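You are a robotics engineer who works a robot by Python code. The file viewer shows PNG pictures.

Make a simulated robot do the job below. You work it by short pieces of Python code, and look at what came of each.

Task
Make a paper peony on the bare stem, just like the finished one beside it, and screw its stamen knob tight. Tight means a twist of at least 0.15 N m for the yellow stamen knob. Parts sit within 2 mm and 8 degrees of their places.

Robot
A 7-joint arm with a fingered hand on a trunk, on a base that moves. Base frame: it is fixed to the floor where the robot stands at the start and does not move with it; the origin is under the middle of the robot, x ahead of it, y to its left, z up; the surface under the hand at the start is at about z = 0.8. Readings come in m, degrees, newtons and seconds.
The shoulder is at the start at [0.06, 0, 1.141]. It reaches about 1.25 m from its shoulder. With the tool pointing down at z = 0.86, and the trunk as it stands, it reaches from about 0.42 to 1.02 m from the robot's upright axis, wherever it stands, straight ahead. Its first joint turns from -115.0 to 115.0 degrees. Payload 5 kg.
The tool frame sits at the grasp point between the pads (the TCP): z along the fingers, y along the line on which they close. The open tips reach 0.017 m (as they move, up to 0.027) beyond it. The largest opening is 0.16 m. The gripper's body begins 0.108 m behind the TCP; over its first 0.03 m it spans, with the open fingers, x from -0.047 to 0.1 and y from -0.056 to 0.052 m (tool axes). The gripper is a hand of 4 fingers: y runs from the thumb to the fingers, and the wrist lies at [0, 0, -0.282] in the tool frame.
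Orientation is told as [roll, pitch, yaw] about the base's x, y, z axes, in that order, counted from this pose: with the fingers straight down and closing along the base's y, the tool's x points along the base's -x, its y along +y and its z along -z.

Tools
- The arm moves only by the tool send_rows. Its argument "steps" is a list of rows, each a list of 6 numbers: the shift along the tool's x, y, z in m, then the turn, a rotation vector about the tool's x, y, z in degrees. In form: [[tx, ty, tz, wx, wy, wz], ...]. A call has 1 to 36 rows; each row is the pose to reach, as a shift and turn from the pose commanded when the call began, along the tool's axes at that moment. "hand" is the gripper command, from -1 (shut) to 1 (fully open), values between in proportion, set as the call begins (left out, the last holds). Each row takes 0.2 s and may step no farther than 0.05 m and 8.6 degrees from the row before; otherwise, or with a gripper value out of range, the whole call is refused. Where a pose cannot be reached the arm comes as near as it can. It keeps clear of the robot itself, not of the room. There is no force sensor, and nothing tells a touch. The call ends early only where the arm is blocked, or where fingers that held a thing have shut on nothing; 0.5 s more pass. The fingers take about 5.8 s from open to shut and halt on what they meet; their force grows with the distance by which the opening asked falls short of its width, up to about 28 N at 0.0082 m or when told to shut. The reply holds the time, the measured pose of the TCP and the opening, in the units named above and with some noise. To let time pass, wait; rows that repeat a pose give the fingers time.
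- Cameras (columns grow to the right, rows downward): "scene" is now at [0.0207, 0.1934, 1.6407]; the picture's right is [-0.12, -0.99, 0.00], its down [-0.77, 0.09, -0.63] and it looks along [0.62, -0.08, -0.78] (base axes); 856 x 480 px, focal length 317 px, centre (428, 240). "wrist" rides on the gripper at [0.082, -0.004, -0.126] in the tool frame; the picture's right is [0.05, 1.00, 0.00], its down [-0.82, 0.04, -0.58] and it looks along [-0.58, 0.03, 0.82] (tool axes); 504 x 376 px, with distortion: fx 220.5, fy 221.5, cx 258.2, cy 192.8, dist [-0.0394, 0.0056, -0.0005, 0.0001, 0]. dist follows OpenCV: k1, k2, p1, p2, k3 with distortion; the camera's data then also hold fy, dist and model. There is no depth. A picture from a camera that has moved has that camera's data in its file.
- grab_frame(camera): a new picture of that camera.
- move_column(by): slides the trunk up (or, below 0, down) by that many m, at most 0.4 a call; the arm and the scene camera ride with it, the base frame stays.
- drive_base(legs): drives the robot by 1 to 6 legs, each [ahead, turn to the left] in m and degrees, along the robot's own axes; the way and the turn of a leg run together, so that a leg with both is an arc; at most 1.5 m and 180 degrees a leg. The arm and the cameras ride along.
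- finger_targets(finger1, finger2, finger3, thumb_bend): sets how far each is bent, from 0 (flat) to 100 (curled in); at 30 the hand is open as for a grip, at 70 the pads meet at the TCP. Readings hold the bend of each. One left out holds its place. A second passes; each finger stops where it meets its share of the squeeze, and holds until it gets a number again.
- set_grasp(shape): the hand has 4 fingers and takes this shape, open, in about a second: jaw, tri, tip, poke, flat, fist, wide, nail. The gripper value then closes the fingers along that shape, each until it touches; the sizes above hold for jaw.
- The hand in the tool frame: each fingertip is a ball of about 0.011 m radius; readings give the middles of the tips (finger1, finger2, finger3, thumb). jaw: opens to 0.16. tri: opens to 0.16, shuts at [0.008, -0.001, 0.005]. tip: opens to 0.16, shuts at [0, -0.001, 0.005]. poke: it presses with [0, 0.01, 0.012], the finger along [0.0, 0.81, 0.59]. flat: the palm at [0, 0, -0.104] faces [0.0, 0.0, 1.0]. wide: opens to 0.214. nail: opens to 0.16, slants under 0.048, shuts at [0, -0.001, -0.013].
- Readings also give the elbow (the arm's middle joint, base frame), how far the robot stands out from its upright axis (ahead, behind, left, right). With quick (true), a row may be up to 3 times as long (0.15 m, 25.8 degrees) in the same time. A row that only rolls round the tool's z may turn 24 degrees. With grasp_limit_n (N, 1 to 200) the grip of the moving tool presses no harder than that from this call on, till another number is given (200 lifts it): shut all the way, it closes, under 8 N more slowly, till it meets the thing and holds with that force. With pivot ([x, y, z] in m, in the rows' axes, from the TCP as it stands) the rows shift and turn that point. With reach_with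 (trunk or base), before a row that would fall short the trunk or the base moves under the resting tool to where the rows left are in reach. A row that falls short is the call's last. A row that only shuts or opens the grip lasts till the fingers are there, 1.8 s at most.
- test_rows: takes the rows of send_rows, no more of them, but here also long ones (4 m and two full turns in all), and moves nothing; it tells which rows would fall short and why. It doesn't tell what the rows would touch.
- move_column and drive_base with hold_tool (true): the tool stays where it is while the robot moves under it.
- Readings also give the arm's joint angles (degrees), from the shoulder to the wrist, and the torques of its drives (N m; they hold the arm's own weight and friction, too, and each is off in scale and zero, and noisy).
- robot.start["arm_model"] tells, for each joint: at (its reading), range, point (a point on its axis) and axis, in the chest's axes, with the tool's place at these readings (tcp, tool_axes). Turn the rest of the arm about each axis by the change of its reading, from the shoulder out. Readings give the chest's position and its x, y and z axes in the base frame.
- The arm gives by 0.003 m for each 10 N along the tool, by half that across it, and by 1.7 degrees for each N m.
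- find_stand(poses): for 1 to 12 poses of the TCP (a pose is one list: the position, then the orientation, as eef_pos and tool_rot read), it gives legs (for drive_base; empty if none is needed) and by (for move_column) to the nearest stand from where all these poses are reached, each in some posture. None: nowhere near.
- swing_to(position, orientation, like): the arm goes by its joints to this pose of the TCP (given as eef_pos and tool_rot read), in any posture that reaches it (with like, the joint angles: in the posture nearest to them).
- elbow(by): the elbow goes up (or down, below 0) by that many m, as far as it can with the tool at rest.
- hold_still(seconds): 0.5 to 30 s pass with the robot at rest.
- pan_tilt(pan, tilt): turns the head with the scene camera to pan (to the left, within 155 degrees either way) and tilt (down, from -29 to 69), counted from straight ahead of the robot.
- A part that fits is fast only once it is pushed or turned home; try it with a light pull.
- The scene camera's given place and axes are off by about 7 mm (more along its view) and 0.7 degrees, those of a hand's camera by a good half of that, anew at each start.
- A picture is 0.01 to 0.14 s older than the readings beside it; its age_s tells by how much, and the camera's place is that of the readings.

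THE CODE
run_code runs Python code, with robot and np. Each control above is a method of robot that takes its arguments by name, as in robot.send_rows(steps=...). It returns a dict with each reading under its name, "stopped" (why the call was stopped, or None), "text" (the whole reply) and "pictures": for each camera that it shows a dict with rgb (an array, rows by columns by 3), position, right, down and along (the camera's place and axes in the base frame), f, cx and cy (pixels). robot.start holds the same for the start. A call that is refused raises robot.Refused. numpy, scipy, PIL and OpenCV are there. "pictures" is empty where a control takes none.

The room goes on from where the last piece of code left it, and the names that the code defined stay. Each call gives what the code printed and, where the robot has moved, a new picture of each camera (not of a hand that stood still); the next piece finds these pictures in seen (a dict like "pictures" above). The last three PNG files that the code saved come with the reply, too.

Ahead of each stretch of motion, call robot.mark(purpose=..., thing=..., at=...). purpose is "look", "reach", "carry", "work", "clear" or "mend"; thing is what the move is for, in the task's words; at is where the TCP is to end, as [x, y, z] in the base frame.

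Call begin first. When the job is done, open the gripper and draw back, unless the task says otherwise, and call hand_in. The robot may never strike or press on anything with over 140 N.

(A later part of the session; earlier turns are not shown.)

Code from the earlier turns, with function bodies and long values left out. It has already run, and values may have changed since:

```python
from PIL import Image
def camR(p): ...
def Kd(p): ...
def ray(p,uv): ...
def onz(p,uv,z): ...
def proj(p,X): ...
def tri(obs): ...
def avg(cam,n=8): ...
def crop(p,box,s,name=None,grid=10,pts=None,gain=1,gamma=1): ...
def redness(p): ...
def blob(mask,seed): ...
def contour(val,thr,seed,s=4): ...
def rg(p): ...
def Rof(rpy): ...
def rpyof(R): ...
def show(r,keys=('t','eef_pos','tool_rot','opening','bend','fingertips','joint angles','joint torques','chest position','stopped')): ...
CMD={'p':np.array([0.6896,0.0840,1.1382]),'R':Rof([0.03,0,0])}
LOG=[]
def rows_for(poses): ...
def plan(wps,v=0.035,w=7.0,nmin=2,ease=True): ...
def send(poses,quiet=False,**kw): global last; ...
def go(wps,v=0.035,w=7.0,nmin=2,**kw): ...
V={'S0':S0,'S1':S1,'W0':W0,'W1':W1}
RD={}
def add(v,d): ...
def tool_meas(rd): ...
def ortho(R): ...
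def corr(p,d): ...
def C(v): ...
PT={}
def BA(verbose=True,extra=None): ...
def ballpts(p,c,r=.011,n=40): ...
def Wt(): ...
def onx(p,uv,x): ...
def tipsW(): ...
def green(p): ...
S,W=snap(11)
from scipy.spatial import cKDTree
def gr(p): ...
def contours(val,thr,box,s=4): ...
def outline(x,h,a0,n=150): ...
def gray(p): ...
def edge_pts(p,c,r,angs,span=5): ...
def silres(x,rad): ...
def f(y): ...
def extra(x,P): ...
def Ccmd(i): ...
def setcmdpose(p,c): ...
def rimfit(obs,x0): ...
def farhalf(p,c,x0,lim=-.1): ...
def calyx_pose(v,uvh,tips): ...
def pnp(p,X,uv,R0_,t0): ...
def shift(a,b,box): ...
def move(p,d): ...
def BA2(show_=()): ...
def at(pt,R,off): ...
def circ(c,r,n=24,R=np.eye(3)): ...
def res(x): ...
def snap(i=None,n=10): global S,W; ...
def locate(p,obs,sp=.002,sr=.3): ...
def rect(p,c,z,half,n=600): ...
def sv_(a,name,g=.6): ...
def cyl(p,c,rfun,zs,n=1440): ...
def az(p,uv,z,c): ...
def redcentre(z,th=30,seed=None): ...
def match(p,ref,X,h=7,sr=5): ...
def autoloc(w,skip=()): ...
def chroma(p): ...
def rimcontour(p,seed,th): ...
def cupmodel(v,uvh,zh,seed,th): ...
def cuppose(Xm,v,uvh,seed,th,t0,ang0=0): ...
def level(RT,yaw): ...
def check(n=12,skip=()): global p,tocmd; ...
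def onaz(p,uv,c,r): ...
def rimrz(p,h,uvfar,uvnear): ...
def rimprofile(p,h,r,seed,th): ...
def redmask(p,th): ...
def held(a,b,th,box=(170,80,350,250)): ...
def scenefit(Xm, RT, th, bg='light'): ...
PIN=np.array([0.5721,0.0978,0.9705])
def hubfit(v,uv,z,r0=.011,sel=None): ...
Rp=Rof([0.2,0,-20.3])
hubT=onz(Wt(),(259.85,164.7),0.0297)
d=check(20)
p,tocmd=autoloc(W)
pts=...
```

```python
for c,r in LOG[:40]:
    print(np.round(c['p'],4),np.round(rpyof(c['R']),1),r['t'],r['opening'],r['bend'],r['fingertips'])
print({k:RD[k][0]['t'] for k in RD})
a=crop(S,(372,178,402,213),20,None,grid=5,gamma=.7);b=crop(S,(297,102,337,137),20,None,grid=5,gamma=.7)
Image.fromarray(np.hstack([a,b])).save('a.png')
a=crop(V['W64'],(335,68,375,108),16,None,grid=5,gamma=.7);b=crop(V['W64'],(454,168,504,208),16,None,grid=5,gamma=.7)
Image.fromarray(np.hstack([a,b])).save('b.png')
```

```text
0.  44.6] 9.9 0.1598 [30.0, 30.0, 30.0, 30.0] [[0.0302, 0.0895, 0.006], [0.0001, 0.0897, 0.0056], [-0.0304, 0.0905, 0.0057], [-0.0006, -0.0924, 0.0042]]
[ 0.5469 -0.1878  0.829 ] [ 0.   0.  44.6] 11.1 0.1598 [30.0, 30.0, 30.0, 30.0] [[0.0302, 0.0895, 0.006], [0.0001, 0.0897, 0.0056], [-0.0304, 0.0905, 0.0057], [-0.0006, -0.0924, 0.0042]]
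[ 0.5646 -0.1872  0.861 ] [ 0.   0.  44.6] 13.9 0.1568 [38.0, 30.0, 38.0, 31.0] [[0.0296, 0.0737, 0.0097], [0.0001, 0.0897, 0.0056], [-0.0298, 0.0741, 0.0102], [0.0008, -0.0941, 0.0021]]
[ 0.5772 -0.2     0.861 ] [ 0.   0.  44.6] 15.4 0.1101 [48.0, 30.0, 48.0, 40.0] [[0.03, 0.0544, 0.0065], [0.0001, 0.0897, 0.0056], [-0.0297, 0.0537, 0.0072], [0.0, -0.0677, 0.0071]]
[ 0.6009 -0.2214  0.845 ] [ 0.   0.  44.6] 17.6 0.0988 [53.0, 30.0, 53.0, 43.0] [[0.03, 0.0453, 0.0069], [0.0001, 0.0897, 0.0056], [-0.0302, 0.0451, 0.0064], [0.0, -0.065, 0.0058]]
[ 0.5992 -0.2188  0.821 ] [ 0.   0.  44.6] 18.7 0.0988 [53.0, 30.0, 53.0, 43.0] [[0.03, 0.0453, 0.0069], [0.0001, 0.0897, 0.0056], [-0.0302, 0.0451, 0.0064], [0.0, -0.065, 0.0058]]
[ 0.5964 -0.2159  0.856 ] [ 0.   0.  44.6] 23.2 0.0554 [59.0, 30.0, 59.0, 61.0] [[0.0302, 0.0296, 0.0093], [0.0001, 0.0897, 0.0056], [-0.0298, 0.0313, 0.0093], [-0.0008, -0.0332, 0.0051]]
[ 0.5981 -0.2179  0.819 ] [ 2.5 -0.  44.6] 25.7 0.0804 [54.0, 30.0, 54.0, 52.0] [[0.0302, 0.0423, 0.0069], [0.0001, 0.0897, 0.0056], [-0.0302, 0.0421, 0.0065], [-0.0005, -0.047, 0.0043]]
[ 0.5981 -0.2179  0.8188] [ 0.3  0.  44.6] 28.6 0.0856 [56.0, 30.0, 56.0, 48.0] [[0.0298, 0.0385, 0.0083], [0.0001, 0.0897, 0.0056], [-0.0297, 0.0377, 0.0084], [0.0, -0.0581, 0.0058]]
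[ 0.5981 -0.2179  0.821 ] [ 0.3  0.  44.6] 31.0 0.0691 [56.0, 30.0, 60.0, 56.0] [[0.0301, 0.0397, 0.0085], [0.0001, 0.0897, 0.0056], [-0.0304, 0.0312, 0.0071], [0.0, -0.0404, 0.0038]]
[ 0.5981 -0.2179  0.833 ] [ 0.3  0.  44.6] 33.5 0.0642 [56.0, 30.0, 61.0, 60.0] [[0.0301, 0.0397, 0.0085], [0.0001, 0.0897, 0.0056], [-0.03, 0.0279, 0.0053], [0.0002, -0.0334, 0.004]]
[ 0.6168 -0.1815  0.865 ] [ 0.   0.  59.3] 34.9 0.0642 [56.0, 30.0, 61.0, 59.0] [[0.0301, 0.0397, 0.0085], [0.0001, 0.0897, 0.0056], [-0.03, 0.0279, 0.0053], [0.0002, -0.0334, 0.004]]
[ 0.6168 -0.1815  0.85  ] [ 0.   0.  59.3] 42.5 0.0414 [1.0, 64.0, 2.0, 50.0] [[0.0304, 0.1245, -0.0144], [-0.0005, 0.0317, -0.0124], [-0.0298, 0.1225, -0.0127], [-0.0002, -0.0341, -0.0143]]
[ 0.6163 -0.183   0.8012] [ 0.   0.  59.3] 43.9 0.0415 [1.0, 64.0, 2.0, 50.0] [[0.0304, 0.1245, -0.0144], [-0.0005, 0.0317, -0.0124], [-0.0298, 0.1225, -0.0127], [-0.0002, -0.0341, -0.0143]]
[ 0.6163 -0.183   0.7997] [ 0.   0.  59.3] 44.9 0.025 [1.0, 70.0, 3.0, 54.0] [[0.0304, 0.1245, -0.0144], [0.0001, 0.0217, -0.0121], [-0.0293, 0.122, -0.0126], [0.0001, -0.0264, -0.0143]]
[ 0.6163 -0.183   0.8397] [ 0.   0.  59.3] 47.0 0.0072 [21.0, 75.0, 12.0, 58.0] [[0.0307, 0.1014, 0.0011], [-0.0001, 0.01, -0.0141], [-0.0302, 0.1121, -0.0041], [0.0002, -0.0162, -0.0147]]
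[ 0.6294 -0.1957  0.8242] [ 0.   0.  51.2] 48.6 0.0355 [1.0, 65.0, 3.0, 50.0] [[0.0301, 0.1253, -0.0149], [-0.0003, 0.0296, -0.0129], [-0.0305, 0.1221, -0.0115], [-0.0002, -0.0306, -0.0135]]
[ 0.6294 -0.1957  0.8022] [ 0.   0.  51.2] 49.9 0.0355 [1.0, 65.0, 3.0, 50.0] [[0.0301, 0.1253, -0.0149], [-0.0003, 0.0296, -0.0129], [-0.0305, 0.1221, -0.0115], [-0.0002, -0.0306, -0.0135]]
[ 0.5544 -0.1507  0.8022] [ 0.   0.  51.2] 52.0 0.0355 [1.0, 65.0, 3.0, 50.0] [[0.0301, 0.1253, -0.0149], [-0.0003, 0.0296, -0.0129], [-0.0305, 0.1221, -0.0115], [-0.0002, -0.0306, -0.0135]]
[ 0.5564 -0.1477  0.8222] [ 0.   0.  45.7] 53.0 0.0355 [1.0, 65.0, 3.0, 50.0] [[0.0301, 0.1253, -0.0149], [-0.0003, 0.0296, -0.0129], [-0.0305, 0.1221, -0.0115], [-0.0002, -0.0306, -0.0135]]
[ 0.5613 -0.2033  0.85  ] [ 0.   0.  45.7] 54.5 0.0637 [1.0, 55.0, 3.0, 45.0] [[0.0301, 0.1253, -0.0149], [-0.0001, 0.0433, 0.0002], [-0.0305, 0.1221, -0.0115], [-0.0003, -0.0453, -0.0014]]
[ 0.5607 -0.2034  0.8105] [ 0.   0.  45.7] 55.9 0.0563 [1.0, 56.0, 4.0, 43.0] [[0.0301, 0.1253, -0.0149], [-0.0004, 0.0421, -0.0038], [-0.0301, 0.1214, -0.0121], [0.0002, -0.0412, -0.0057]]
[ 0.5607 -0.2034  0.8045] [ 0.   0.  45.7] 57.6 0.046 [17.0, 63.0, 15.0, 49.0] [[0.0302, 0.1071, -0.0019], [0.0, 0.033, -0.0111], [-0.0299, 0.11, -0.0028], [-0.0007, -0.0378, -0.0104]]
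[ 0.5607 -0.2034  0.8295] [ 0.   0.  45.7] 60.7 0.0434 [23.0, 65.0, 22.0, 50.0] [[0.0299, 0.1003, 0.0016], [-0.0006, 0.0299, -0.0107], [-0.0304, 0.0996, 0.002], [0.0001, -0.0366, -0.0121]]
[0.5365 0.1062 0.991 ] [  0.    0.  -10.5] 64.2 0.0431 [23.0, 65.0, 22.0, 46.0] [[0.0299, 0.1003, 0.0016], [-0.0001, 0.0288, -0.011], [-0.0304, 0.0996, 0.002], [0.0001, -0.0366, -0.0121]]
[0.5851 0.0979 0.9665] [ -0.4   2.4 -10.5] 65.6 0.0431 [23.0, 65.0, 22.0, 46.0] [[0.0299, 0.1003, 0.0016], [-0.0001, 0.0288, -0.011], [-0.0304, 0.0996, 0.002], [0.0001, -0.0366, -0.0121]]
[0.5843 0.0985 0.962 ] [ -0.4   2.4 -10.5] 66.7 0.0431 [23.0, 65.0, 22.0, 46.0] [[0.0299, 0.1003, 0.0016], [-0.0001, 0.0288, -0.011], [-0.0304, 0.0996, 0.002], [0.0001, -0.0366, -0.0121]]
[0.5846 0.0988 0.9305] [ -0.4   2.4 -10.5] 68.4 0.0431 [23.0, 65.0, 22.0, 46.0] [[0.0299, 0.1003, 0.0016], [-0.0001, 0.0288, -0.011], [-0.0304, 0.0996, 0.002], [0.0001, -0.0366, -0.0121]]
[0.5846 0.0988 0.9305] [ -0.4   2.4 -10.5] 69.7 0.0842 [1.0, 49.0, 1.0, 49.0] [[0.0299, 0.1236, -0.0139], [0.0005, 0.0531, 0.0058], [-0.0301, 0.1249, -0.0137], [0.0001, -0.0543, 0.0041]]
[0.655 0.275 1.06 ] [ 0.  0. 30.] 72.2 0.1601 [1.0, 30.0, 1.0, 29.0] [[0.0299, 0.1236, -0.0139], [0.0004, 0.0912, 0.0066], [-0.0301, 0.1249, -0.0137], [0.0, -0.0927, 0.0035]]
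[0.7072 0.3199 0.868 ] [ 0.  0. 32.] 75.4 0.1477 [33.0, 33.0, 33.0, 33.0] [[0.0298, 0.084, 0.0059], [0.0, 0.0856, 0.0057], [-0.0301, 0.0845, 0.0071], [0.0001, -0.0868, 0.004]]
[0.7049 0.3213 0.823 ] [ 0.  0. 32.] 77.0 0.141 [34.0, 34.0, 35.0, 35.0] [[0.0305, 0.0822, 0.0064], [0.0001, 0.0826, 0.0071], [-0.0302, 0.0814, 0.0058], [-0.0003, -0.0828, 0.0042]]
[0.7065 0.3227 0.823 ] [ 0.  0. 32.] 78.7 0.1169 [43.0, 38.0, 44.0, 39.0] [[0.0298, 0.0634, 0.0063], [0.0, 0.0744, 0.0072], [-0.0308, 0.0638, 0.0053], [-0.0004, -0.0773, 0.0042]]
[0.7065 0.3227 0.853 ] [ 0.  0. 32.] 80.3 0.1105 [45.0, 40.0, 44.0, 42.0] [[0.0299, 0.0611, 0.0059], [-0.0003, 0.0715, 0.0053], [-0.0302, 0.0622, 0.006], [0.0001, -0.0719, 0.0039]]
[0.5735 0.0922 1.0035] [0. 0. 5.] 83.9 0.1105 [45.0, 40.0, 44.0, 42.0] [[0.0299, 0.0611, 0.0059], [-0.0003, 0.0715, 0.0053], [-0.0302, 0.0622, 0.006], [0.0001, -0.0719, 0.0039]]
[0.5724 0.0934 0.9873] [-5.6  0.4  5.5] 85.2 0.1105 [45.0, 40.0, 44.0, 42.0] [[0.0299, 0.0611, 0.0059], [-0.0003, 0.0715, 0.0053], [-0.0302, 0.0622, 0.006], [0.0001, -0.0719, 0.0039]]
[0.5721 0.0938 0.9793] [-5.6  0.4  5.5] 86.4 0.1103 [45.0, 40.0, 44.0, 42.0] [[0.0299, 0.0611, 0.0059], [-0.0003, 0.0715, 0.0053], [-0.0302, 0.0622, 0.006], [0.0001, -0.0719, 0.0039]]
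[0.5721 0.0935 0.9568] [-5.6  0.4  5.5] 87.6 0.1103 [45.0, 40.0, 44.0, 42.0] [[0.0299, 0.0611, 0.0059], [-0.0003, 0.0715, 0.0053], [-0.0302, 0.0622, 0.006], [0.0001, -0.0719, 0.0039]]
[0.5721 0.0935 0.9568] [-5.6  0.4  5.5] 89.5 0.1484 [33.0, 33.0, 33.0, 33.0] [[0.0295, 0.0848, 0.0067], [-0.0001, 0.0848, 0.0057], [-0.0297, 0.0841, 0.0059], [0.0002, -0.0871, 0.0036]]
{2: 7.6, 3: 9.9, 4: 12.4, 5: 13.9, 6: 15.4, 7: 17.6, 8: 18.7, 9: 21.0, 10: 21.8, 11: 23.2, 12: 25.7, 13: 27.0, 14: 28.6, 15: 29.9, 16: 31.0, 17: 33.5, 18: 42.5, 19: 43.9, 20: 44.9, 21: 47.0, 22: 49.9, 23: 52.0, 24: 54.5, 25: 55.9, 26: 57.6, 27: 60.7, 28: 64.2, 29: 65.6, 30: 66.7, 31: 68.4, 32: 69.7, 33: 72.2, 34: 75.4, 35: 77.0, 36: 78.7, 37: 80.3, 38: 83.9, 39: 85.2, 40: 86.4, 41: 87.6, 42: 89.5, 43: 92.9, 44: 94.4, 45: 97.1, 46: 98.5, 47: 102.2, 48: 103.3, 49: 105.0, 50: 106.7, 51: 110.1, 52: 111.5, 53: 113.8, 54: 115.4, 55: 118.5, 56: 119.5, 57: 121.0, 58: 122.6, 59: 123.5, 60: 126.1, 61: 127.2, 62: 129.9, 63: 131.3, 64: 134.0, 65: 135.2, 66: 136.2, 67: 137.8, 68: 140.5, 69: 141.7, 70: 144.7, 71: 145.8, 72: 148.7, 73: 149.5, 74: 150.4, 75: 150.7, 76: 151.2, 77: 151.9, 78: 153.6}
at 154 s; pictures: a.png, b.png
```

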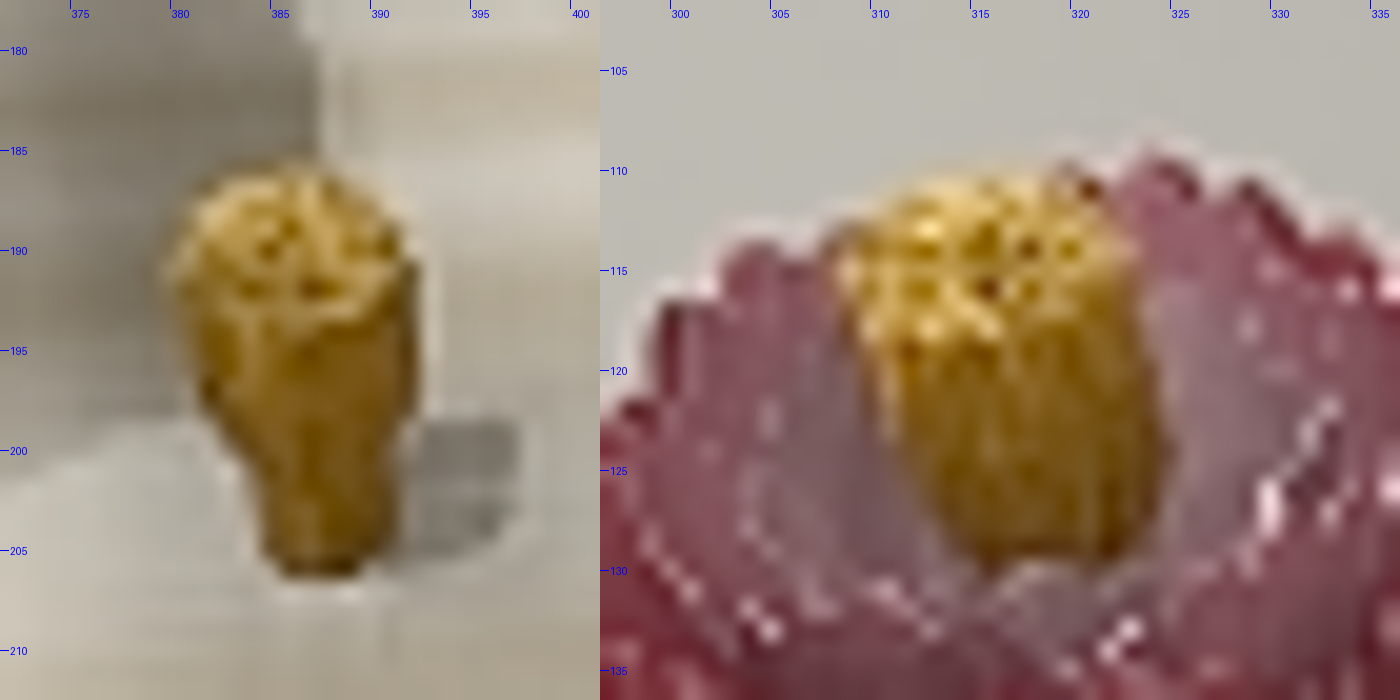

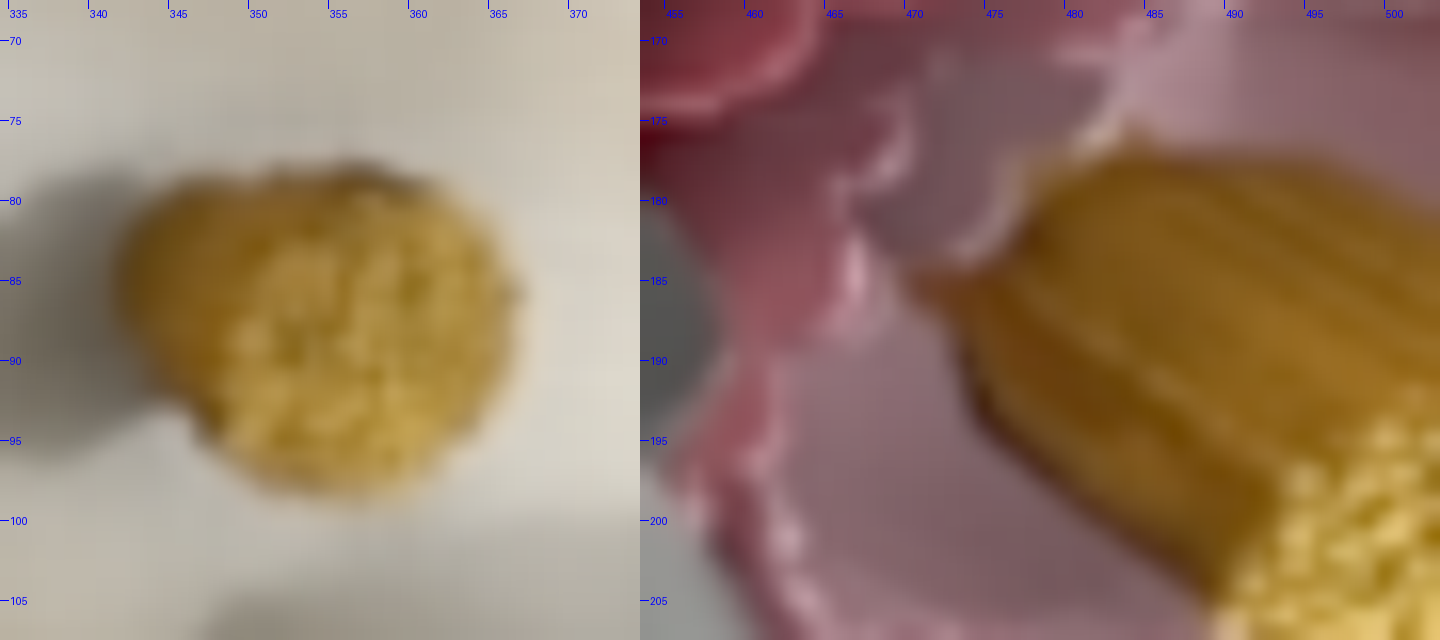

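```python
def yel(p):
    a=np.asarray(p['rgb'],float); return (a[...,1]-a[...,2])/(a[...,1]+a[...,2]+20)
def ycont(p,seed,th=.22): return contour(yel(p),th,seed)
views={}
for k in ['W28','W29','W30','W42','W49','W55','W59','W64','W65','W67','W72','W78']:
    try:
        q,_=autoloc(V[k],('mtNR',));views[k]=q
    except Exception as e: print(k,e)
for k in ['S78','S68']: views[k]=C(k)
K0=np.array([0.5145,0.2189,0.835])
ims=[]
for k,q in views.items():
    u=np.round(proj(q,K0)).astype(int)
    pts=np.vstack([proj(q,circ(np.r_[K0[:2],z],r,n=12)) for z,r in [(0.7995,.0075),(0.840,.012)]])
    ims.append(np.array(crop(q,(u[0]-22,u[1]-22,u[0]+22,u[1]+22),7,None,grid=0,gamma=.7,pts=pts)))
ims+= [ims[-1]*0]*(15-len(ims))
Image.fromarray(np.vstack([np.hstack(ims[i:i+5]) for i in (0,5,10)])).save('a.png')
crop(V['W20'],(150,100,400,330),5,'b.png',gamma=.5)
Image.fromarray(np.asarray(V['W33']['rgb']).astype(np.uint8)).resize((1008,752)).save('c.png')
```

```text
autoloc ['brdNR', 'brdNL', 'potNR', 'mbNR', 'mbFR', 'knobtop', 'brdNR', 'mbNR', 'mbFR', 'brdNR', 'mbNR', 'brdNR', 'mbNR', 'mbFR'] [ 0.22  0.37 -1.23] [-0.05 -0.    0.14] rms px 0.19
autoloc ['brdNR', 'mbNR', 'mbFR', 'brdNR', 'brdNL', 'potNR', 'scrL', 'mbNR', 'mbFR', 'mtFR', 'c5', 'knobtop', 'brdNR', 'brdNL', 'mbNR', 'brdNR', 'brdNL', 'mbNR', 'mbFR'] [ 0.5  -0.05 -0.98] [-0.07 -0.21 -0.02] rms px 0.27
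autoloc ['brdNR', 'mbNR', 'mbFR', 'brdNR', 'brdNL', 'potNR', 'scrL', 'mbNR', 'mbFR', 'mtFR', 'brdNR', 'brdNL', 'mbNR', 'brdNR', 'brdNL', 'mbNR', 'mbFR'] [ 0.36  0.11 -0.97] [-0.11 -0.09 -0.04] rms px 0.37
autoloc ['brdNR', 'mbNR', 'brdNR', 'brdNL', 'mbNR', 'brdNR', 'brdNL', 'scrN', 'c5', 'mbNR', 'knobtop', 'brdNR', 'brdNL', 'mbNR'] [ 0.92  0.15 -1.15] [ 0.08 -0.09 -0.16] rms px 0.14
autoloc ['brdNR', 'mbNR', 'mbFR', 'brdNR', 'brdNL', 'mbNR', 'mbFR', 'brdNR', 'brdNL', 'mbNR', 'brdNR', 'brdNL', 'c5', 'mbNR', 'mbFR', 'mtFR', 'knobtop'] [ 0.4  -0.07 -0.63] [ 0.05 -0.08  0.12] rms px 0.18
autoloc ['mbFR', 'brdNL', 'mbFR', 'brdNL', 'brdNL', 'c5', 'mbFR'] [ 0.82 -0.12 -1.71] [-0.   -0.08 -0.01] rms px 0.3
autoloc ['mbFR', 'brdNL', 'mbFR', 'c5', 'brdNL', 'brdNL', 'c5', 'mbFR'] [ 0.49  0.81 -1.69] [ 0.02 -0.04  0.  ] rms px 0.27
autoloc ['brdNR', 'mbNR', 'brdNR', 'brdNL', 'mbNR', 'brdNR', 'brdNL', 'mbNR', 'brdNR', 'brdNL', 'mbNR'] [-0.02  0.38 -2.59] [-0.12  0.01 -0.03] rms px 0.29
autoloc ['brdNR', 'mbNR', 'brdNR', 'brdNL', 'mbNR', 'brdNR', 'brdNL', 'mbNR', 'brdNR', 'brdNL', 'mbNR'] [-0.24  0.27 -3.3 ] [-0.12  0.04 -0.11] rms px 0.23
autoloc ['brdNR', 'mbNR', 'brdNR', 'brdNL', 'mbNR', 'brdNR', 'brdNL', 'mbNR', 'brdNR', 'brdNL', 'mbNR'] [-0.06 -0.22 -2.52] [-0.17  0.01 -0.12] rms px 0.2
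autoloc ['brdNR', 'mbNR', 'mbFR', 'brdNR', 'brdNL', 'mbNR', 'mbFR', 'brdNR', 'brdNL', 'mbNR', 'brdNR', 'brdNL', 'mbNR', 'mbFR'] [-0.36  1.3  -1.58] [0.05 0.07 0.03] rms px 0.23
autoloc ['brdNR', 'mbNR', 'mbFR', 'brdNR', 'brdNL', 'mbNR', 'mbFR', 'brdNR', 'brdNL', 'mbNR', 'brdNR', 'brdNL', 'mbNR', 'mbFR'] [ 0.55  0.14 -1.13] [-0.08 -0.06 -0.04] rms px 0.26
at 154 s; pictures: a.png, b.png, c.png
```

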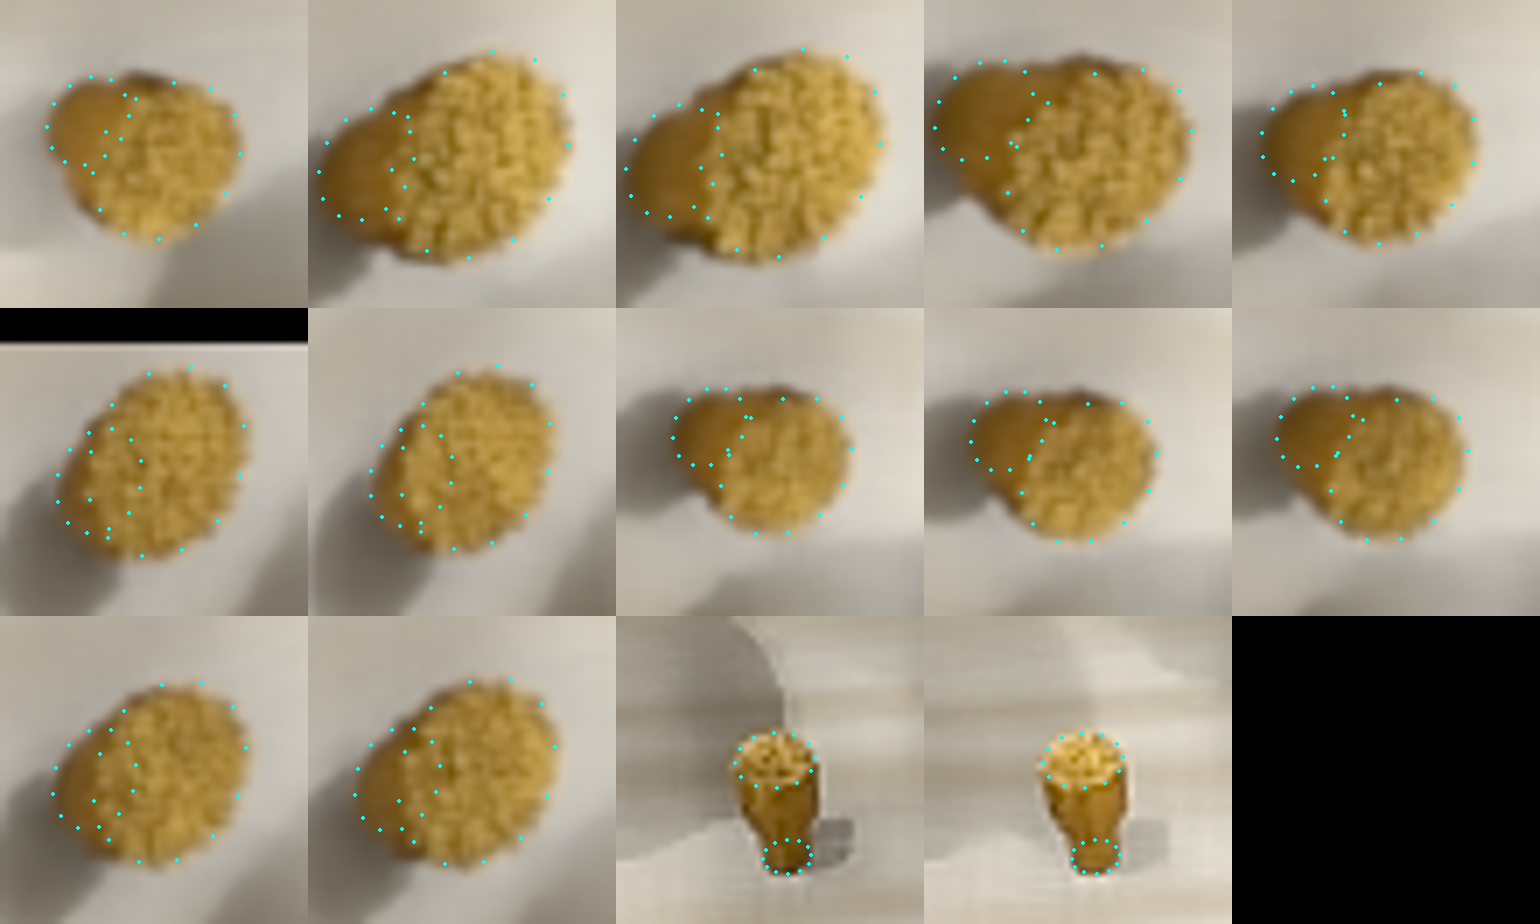

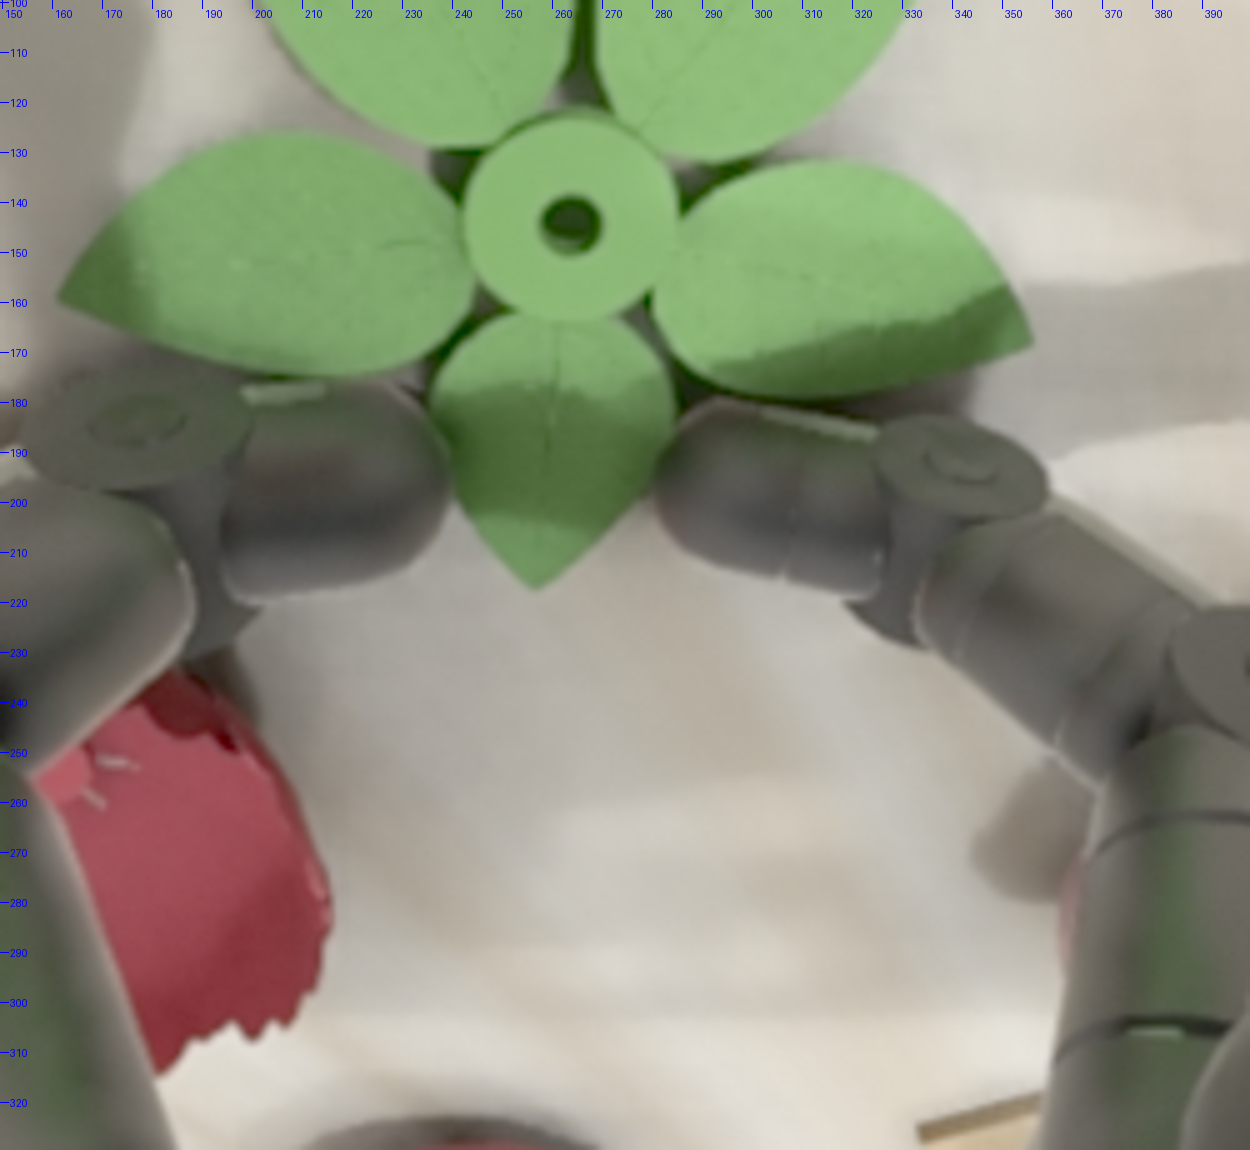

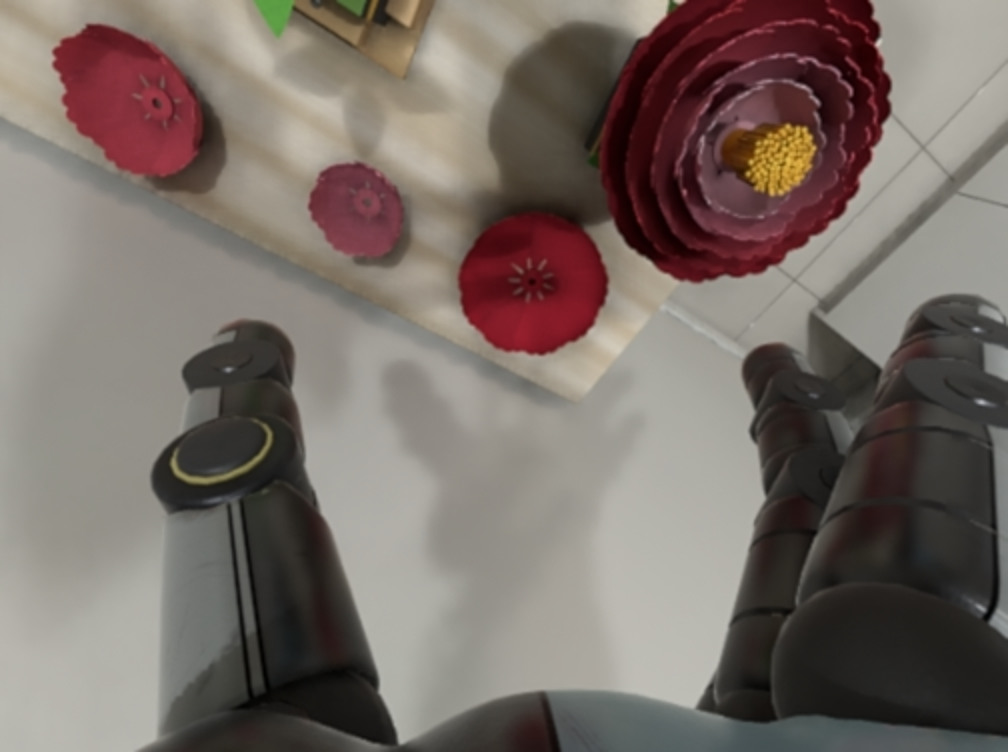

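```python
def onx(p,uv,x):
    v=ray(p,uv);o=np.array(p['position']);return o+v*(x-o[0])/v[0]
wt=Wt()
print('thumb IP nail',onx(wt,(177,185),.014),'f2 DIP',onx(wt,(341,193),.012))
Image.fromarray(np.clip((np.asarray(V['W20']['rgb'])/255)**.55*255,0,255).astype(np.uint8)).resize((1260,940)).save('a.png')
def toolbox(k,pts): c=RD[k][1];return proj(C('S%d'%k),c['p']+np.array(pts)@c['R'].T)
ims=[]
for k in [20,27,70,31]:
    u=np.round(toolbox(k,[[0,0,-.11]])[0]).astype(int)
    ims.append(np.array(crop(V['S%d'%k],(u[0]-70,u[1]-70,u[0]+70,u[1]+70),5,None,grid=20,gamma=.55,pts=toolbox(k,[[0,0,-z] for z in np.arange(0,.29,.02)]))))
Image.fromarray(np.vstack([np.hstack(ims[:2]),np.hstack(ims[2:])])).save('b.png')
```

```text
thumb IP nail [ 0.014  -0.0483 -0.0224] f2 DIP [ 0.012   0.0447 -0.0219]
at 154 s; pictures: a.png, b.png
```

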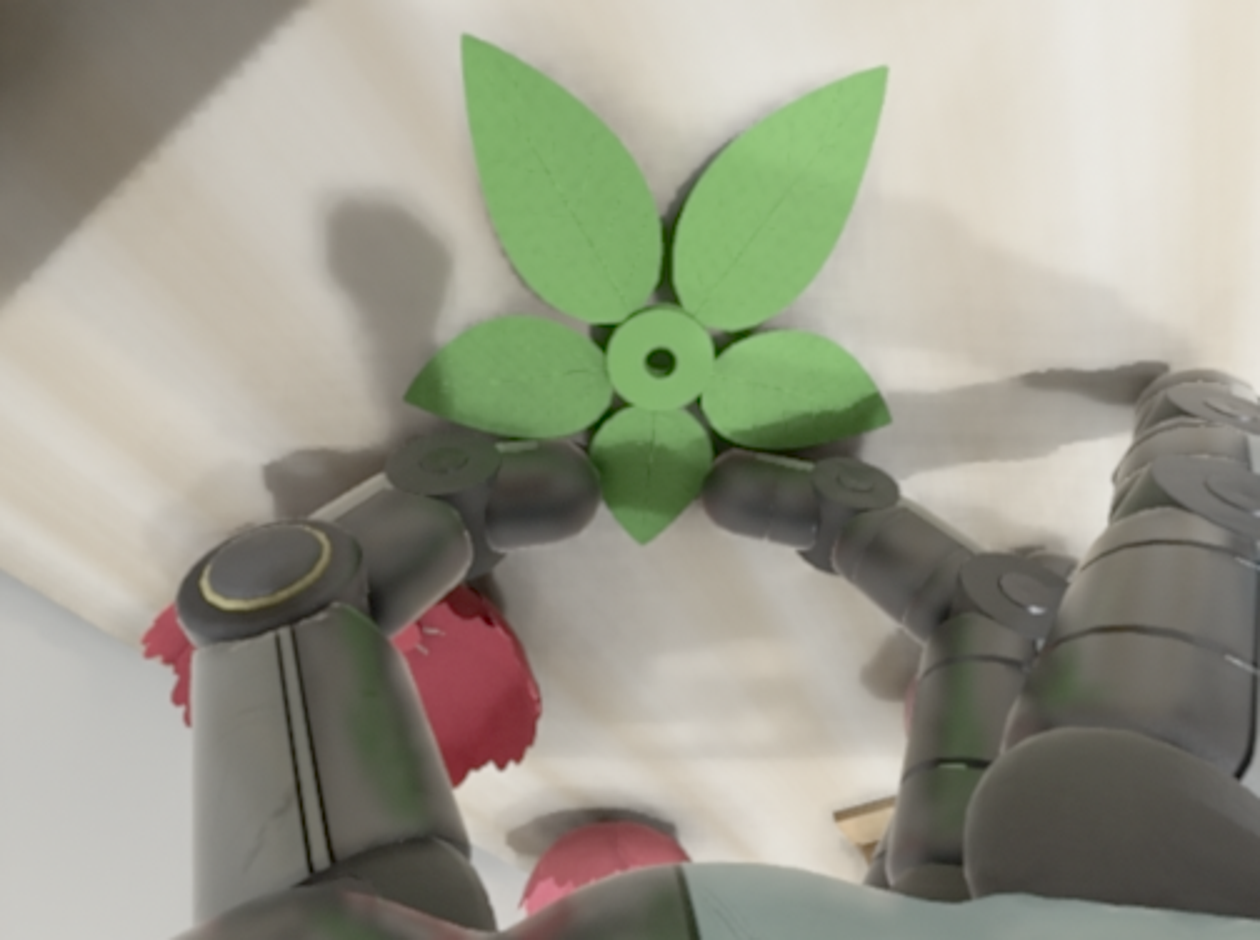

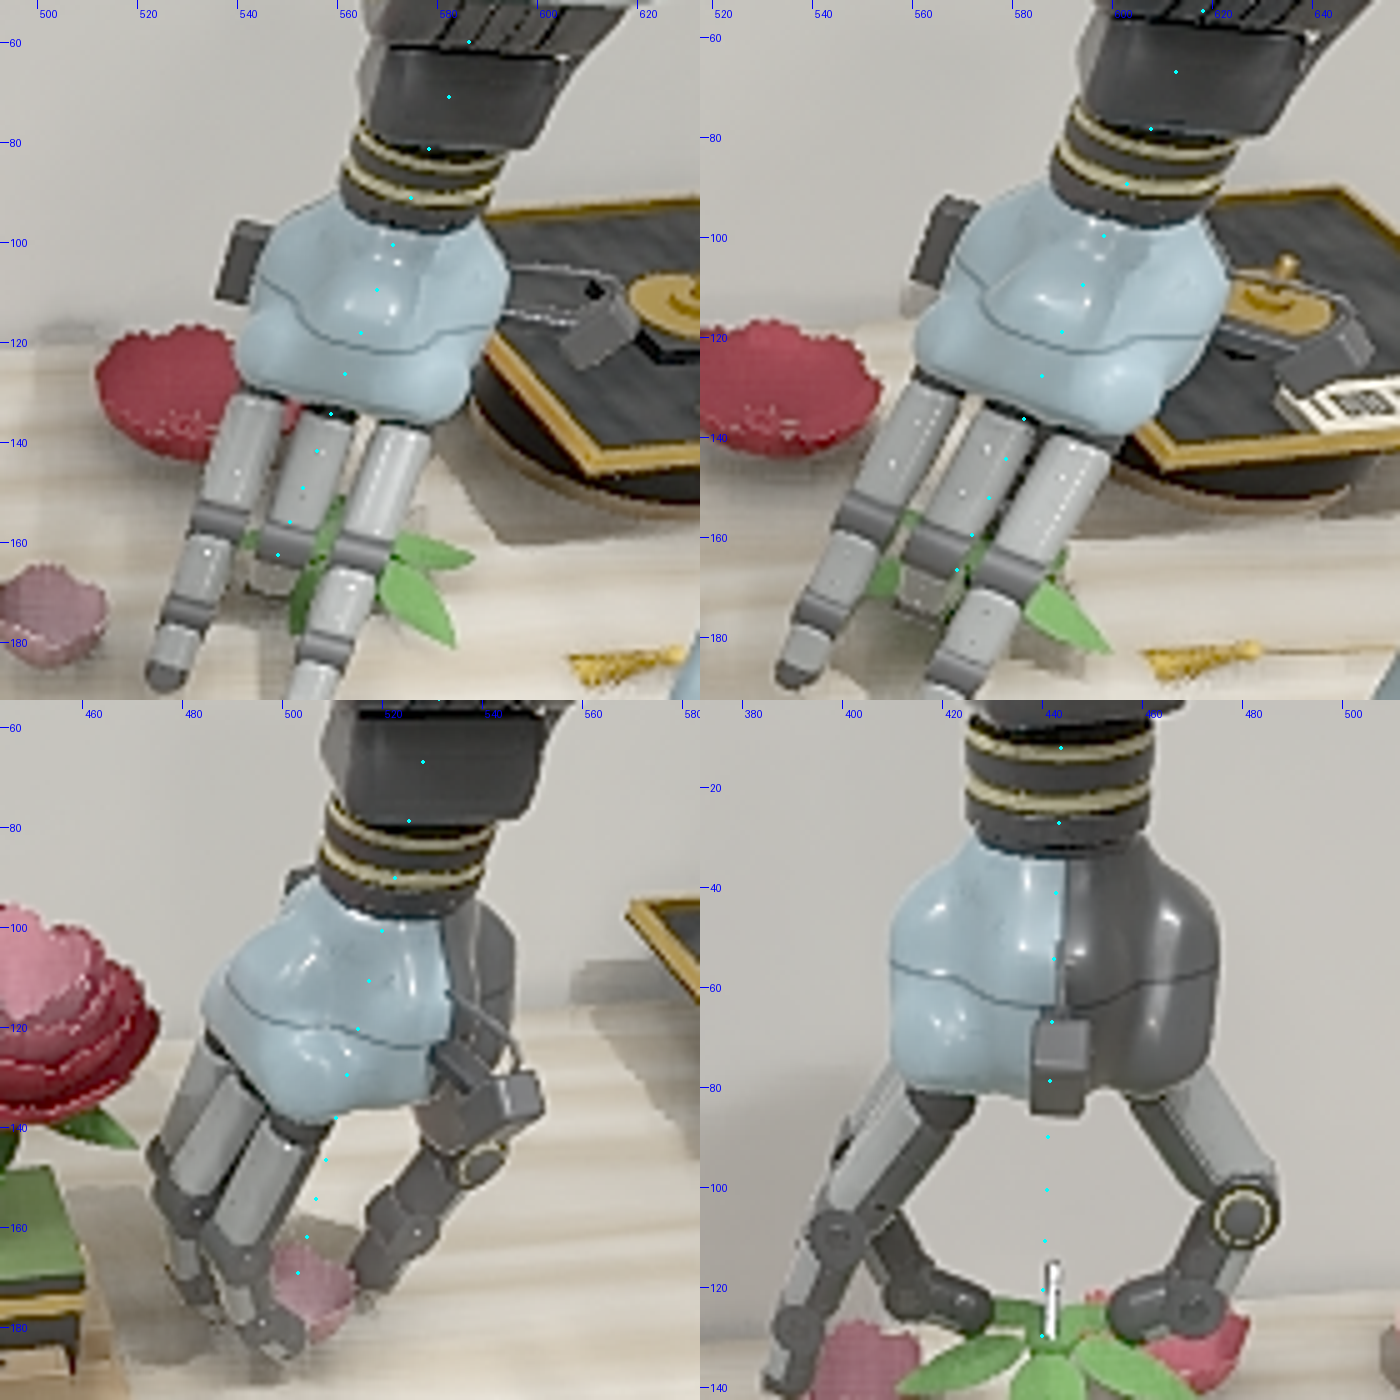

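```python
def s2tool(k,uv,x):
    c=RD[k][1];q=C('S%d'%k);v=c['R'].T@ray(q,uv);o=c['R'].T@(q['position']-c['p']+[0,0,.0015]);return o+v*(x-o[0])/v[0]
for n,uv,x in [('f1 MCP',(419.5,81),.043),('f1 PIP',(398.5,109.5),.043),('f1 DIP',(391,128),.042),('f2 DIP',(412.5,120.5),.012),('th MP',(480,106),.016),('th IP',(470,124),.014),('th base',(464,80),.014)]:
    print(n,s2tool(31,uv,x))
def chain(base,tip,th,L,sg):
    dip=tip+L[2]*np.array([0,sg*np.sin(th),-np.cos(th)]);d=dip-base;D=min(np.linalg.norm(d),L[0]+L[1]-1e-6);e=d/np.linalg.norm(d)
    a=(L[0]**2-L[1]**2+D*D)/(2*D);h=np.sqrt(max(L[0]**2-a*a,0));n=np.array([0,e[2],-e[1]])*sg
    return [base,base+a*e+h*n,dip,tip]
def handspheres(shape,op,idle=2):
    out=[]
    def add(P,r):
        for a,b,ra,rb in zip(P,P[1:],r,r[1:]):
            for t in np.linspace(0,1,7): out.append(np.r_[a+(b-a)*t,ra+(rb-ra)*t])
    zf,zt,tf,tt=(-.0121,-.0143,67,70) if shape=='nail' else (.006,.004,48,42)
    add(chain(np.array([0,.036,-.108]),np.array([0,op/2+.011,zf]),np.radians(tf),(.065,.04,.025),1),[.016,.015,.013,.011])
    add(chain(np.array([0,-.04,-.108]),np.array([0,-op/2-.013,zt]),np.radians(tt),(.06,.04,.024),-1),[.018,.018,.015,.013])
    for x in(.03,-.03):
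        tip=np.array([x,.1245,-.014]) if idle<5 else np.array([x,.10,.002])
        add(chain(np.array([x,.036,-.108]),tip,np.radians(-42 if idle<5 else -12),(.065,.04,.025),1),[.016,.015,.013,.013])
    for x in np.linspace(-.035,.035,6):
        for y in np.linspace(-.042,.038,6):
            for z in np.linspace(-.165,-.119,4): out.append([x,y,z,.016])
    for z in np.linspace(-.17,-.14,3): out.append([-.05,0,z,.016])
    for x in np.linspace(.05,.088,4): out.append([x,-.004,-.135,.019])
    for z in np.linspace(-.3,-.2,5): out.append([0,0,z,.05 if z<-.22 else .035])
    return np.array(out),np.array([0,-.001,(zf+zt)/2])
def flower(c,dz):
    return np.vstack([circ(np.r_[c,z+dz],r,n=60) for r,z in [(.066,.965),(.066,.96),(.057,.952),(.045,.945),(.055,.975),(.045,.983),(.035,.988),(.025,.986),(.067,.92),(.05,.931),(.03,.938)]])
def boxpts(cs,z0,z1):
    return np.array([np.r_[a+(b-a)*t,z] for a,b in zip(cs,np.roll(cs,1,0)) for t in np.linspace(0,1,12) for z in np.linspace(z0,z1,6)])
OB={'ours':flower(PIN[:2],0),'model':flower([.5545,.3265],-.0045),
 'pot':np.vstack([boxpts(np.array([PT[k][:2] for k in['potFL','potFR','potNR','potNL']]),.8,.864),boxpts(np.array([[.518,.15],[.628,.15],[.628,.04],[.518,.04]]),.8,.827)]),
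 'mpot':boxpts(np.array([[.5123,.3601],[.5222,.2854],[.596,.294],[.587,.369]]),.8,.86)}
def clear(shape,op,idle,R,pt):
    H,c=handspheres(shape,op,idle);X=(H[:,:3]-c)@R.T+pt
    o={k:(cKDTree(v).query(X)[0]-H[:,3]).min() for k,v in OB.items()}
    o['table']=(np.hypot(np.clip(.437-X[:,0],0,9),np.clip(X[:,2]-.7995,0,9))-H[:,3]).min();return o
Kg=np.array([.5145,.2189,.835])
print(Rof([0,-20,0])@[0,0,-1])
for shape,idle in[('nail',23),('nail',2),('tip',2)]:
  for pitch in(0,-15,-20,-25,-30,-35):
    print(shape,idle,pitch,' | '.join('%d: '%yaw+' '.join('%d'%(v*1e3) for v in clear(shape,.04,idle,Rof([0,pitch,yaw]),Kg).values()) for yaw in(0,15,25,35,45,60,75)))
```

```text
f1 MCP [ 0.043  0.036 -0.114]
f1 PIP [ 0.043   0.0751 -0.0629]
f1 DIP [ 0.042   0.0922 -0.0252]
f2 DIP [ 0.012   0.0539 -0.0257]
th MP [ 0.016  -0.0734 -0.0613]
th IP [ 0.014  -0.0588 -0.0238]
th base [ 0.014  -0.0398 -0.106 ]
[-0.342   0.      0.9397]
nail 23 0 0: 1 -12 7 -6 7 | 15: 1 -11 2 -11 7 | 25: 0 -12 6 0 7 | 35: 1 -14 11 16 7 | 45: 4 -11 18 30 7 | 60: 0 -13 30 47 7 | 75: 0 -13 42 58 10
nail 23 -15 0: 15 -11 8 0 0 | 15: 8 -10 3 -11 0 | 25: 4 -6 1 2 0 | 35: 0 2 5 20 0 | 45: -1 12 10 38 4 | 60: -11 18 22 50 13 | 75: -14 19 37 58 16
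nail 23 -20 0: 21 -11 8 1 -2 | 15: 12 -8 4 -10 -2 | 25: 6 -1 0 2 -2 | 35: 1 8 3 20 -2 | 45: -1 18 7 38 1 | 60: -12 30 18 50 11 | 75: -14 30 33 58 15
nail 23 -25 0: 27 -10 8 1 -3 | 15: 16 -4 5 -10 -3 | 25: 9 3 0 1 -3 | 35: 3 13 0 20 -3 | 45: -1 24 4 38 0 | 60: -11 39 15 50 9 | 75: -14 42 29 58 13
nail 23 -30 0: 32 -9 8 0 -5 | 15: 20 0 6 -10 -5 | 25: 13 8 -1 1 -5 | 35: 6 19 -1 20 -5 | 45: 0 30 1 38 -2 | 60: -11 46 11 50 7 | 75: -13 53 26 58 12
nail 23 -35 0: 37 -6 7 0 -7 | 15: 24 4 7 -9 -7 | 25: 17 13 -1 2 -7 | 35: 9 23 -4 20 -7 | 45: 2 35 -1 38 -5 | 60: -11 51 8 50 5 | 75: -13 64 21 58 11
nail 2 0 0: 1 -12 7 -6 23 | 15: 1 -11 2 -11 23 | 25: 0 -12 6 5 23 | 35: 1 -14 11 22 23 | 45: 4 -11 18 37 23 | 60: 0 -13 30 50 23 | 75: 0 -13 42 58 23
nail 2 -15 0: 15 -8 8 0 15 | 15: 8 -11 3 -8 15 | 25: 4 -7 1 13 15 | 35: 0 2 5 32 20 | 45: -1 13 10 41 23 | 60: -11 18 22 50 23 | 75: -14 19 37 58 23
nail 2 -20 0: 21 -10 8 1 12 | 15: 12 -11 4 -7 12 | 25: 6 -2 0 14 13 | 35: 1 8 3 34 18 | 45: -1 19 7 41 23 | 60: -12 30 18 50 23 | 75: -14 30 33 58 23
nail 2 -25 0: 27 -11 8 2 10 | 15: 16 -6 5 -6 10 | 25: 9 2 0 15 10 | 35: 3 14 0 34 16 | 45: -1 26 4 41 23 | 60: -11 41 15 50 23 | 75: -14 42 29 58 23
nail 2 -30 0: 32 -13 8 2 8 | 15: 20 -1 6 -5 8 | 25: 13 8 -1 16 8 | 35: 6 20 -1 34 13 | 45: 0 32 1 41 23 | 60: -11 48 11 50 23 | 75: -13 53 26 58 23
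nail 2 -35 0: 37 -7 7 0 5 | 15: 24 3 7 -2 5 | 25: 17 13 -1 18 5 | 35: 9 25 -4 35 11 | 45: 2 37 -1 41 21 | 60: -11 54 8 50 23 | 75: -13 64 21 58 23
tip 2 0 0: 1 -12 19 0 23 | 15: 0 -13 17 -9 23 | 25: -1 -12 19 10 23 | 35: 0 -13 24 28 23 | 45: 3 -11 29 40 23 | 60: -1 -3 37 50 23 | 75: 0 -2 47 58 23
tip 2 -15 0: 15 -13 19 5 23 | 15: 8 -7 17 -4 23 | 25: 2 -8 15 18 23 | 35: -2 4 17 35 23 | 45: -4 18 21 41 23 | 60: -12 29 30 50 23 | 75: -14 30 41 58 23
tip 2 -20 0: 22 -9 19 5 23 | 15: 11 -11 18 -1 23 | 25: 5 -2 14 20 23 | 35: -1 11 15 35 23 | 45: -5 25 18 42 23 | 60: -11 40 26 50 23 | 75: -14 41 37 58 23
tip 2 -25 0: 29 -5 19 5 23 | 15: 16 -9 17 1 23 | 25: 8 3 13 23 23 | 35: 0 17 12 36 23 | 45: -4 31 15 41 23 | 60: -11 50 22 50 23 | 75: -14 53 32 58 23
tip 2 -30 0: 34 -8 19 4 23 | 15: 20 -4 16 4 23 | 25: 12 9 13 25 23 | 35: 3 23 10 36 23 | 45: -4 37 11 41 23 | 60: -13 57 17 50 23 | 75: -14 64 27 58 23
tip 2 -35 0: 38 -12 19 2 20 | 15: 25 1 15 7 20 | 25: 16 14 13 28 21 | 35: 7 29 8 36 23 | 45: -1 43 7 41 23 | 60: -14 63 13 50 23 | 75: -14 74 22 58 23
at 154 s; pictures: none, as the robot has not moved
```

```python
def flower(c,dz,a0):
    P=[circ(np.r_[c,z+dz],r,n=72) for r,z in [(.066,.965),(.064,.96),(.055,.952),(.043,.945),(.055,.975),(.045,.983),(.035,.988),(.025,.986),(.03,.938)]]
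    for a in np.radians(a0+72*np.arange(5)):
        e=np.array([np.cos(a),np.sin(a)]);n=np.array([-e[1],e[0]])
        P.append([np.r_[np.array(c)+r*e+w*n,z+dz] for r,w,z in [(.067,0,.92),(.058,.008,.925),(.058,-.008,.925),(.048,.014,.931),(.048,-.014,.931),(.038,.016,.935),(.038,-.016,.935)]])
    return np.vstack(P)
OB['ours']=flower(PIN[:2],0,174);OB['model']=flower([.5545,.3265],-.0045,240)
OB['pot']=np.vstack([boxpts(np.array([PT[k][:2] for k in['potFL','potFR','potNR','potNL']]),.8,.864),boxpts(np.array([[.545,.153],[.6,.153],[.6,.04],[.545,.04]]),.8,.827)])
def chain(base,tip,th,L,sg):
    if sg>0: base=base+[0,0,-.005]
    dip=tip+L[2]*np.array([0,sg*np.sin(th),-np.cos(th)]);d=dip-base;D=min(np.linalg.norm(d),L[0]+L[1]-1e-6);e=d/np.linalg.norm(d)
    a=(L[0]**2-L[1]**2+D*D)/(2*D);h=np.sqrt(max(L[0]**2-a*a,0));n=np.array([0,e[2],-e[1]])*sg
    return [base,base+a*e+h*n,dip,tip]
TR={k:cKDTree(v) for k,v in OB.items()};HS={}
def clear(shape,op,idle,R,pt):
    if (shape,op,idle) not in HS: HS[shape,op,idle]=handspheres(shape,op,idle)
    H,c=HS[shape,op,idle];X=(H[:,:3]-c)@R.T+pt
    o={k:(v.query(X)[0]-H[:,3]).min() for k,v in TR.items()}
    o['table']=(np.hypot(np.clip(.437-X[:,0],0,9),np.clip(X[:,2]-.7995,0,9))-H[:,3]).min();return o
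for shape,cfg in[('nail',[(.036,2),(.024,23)]),('nail',[(.036,2)]),('tip',[(.036,2)]),('tip',[(.036,2),(.024,23)])]:
    res=[]
    for yaw in range(-180,180,5):
        for pitch in range(-55,56,5):
            R=Rof([0,pitch,yaw]);cs=[clear(shape,o,i,R,Kg) for o,i in cfg];c={k:min(x[k] for x in cs) for k in cs[0]}
            res.append((min(c.values()),yaw,pitch,[int(v*1e3) for v in c.values()]))
    res.sort(reverse=True);print(shape,cfg);[print('  ',r[1:]) for r in res[:8]]
print(PT['mbNR'],onz(C(S),np.array([[284.,246],[400,235],[600,217]]),.7995))
```

```text
nail [(0.036, 2), (0.024, 23)]
   (40, -10, [6, 6, 10, 27, 4])
   (45, -15, [3, 19, 11, 37, 4])
   (45, -10, [3, 9, 13, 33, 7])
   (35, -10, [9, 3, 7, 19, 2])
   (45, -20, [3, 28, 8, 38, 1])
   (40, -15, [7, 16, 8, 30, 1])
   (30, -10, [11, 0, 5, 12, 2])
   (35, -15, [9, 13, 5, 20, 0])
nail [(0.036, 2)]
   (40, -15, [7, 16, 8, 37, 23])
   (40, -10, [6, 6, 10, 35, 23])
   (35, -15, [9, 13, 5, 31, 20])
   (40, -20, [7, 25, 5, 38, 23])
   (20, -35, [26, 26, 3, 7, 5])
   (20, -40, [32, 32, 5, 9, 3])
   (45, -25, [3, 37, 5, 41, 23])
   (30, -15, [11, 10, 3, 22, 17])
tip [(0.036, 2)]
   (20, -35, [26, 24, 18, 18, 20])
   (20, -40, [33, 27, 19, 21, 17])
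   (25, -45, [34, 34, 15, 32, 15])
   (25, -40, [27, 32, 15, 31, 18])
   (20, -30, [20, 22, 17, 15, 23])
   (20, -45, [40, 29, 20, 24, 14])
   (25, -35, [21, 29, 14, 28, 21])
   (25, -30, [17, 27, 14, 25, 23])
tip [(0.036, 2), (0.024, 23)]
   (30, -25, [11, 26, 13, 18, 12])
   (30, -15, [11, 11, 17, 16, 17])
   (30, -20, [10, 20, 15, 16, 15])
   (35, -15, [10, 14, 18, 25, 18])
   (35, -30, [10, 37, 11, 28, 10])
   (30, -30, [13, 32, 12, 19, 10])
   (25, -30, [17, 27, 14, 10, 10])
   (35, -20, [10, 25, 15, 25, 15])
[0.5222 0.2854 0.799 ] [[ 0.4209  0.4258  0.7995]
 [ 0.4233  0.1983  0.7995]
 [ 0.4252 -0.2278  0.7995]]
at 154 s; pictures: none, as the robot has not moved
```

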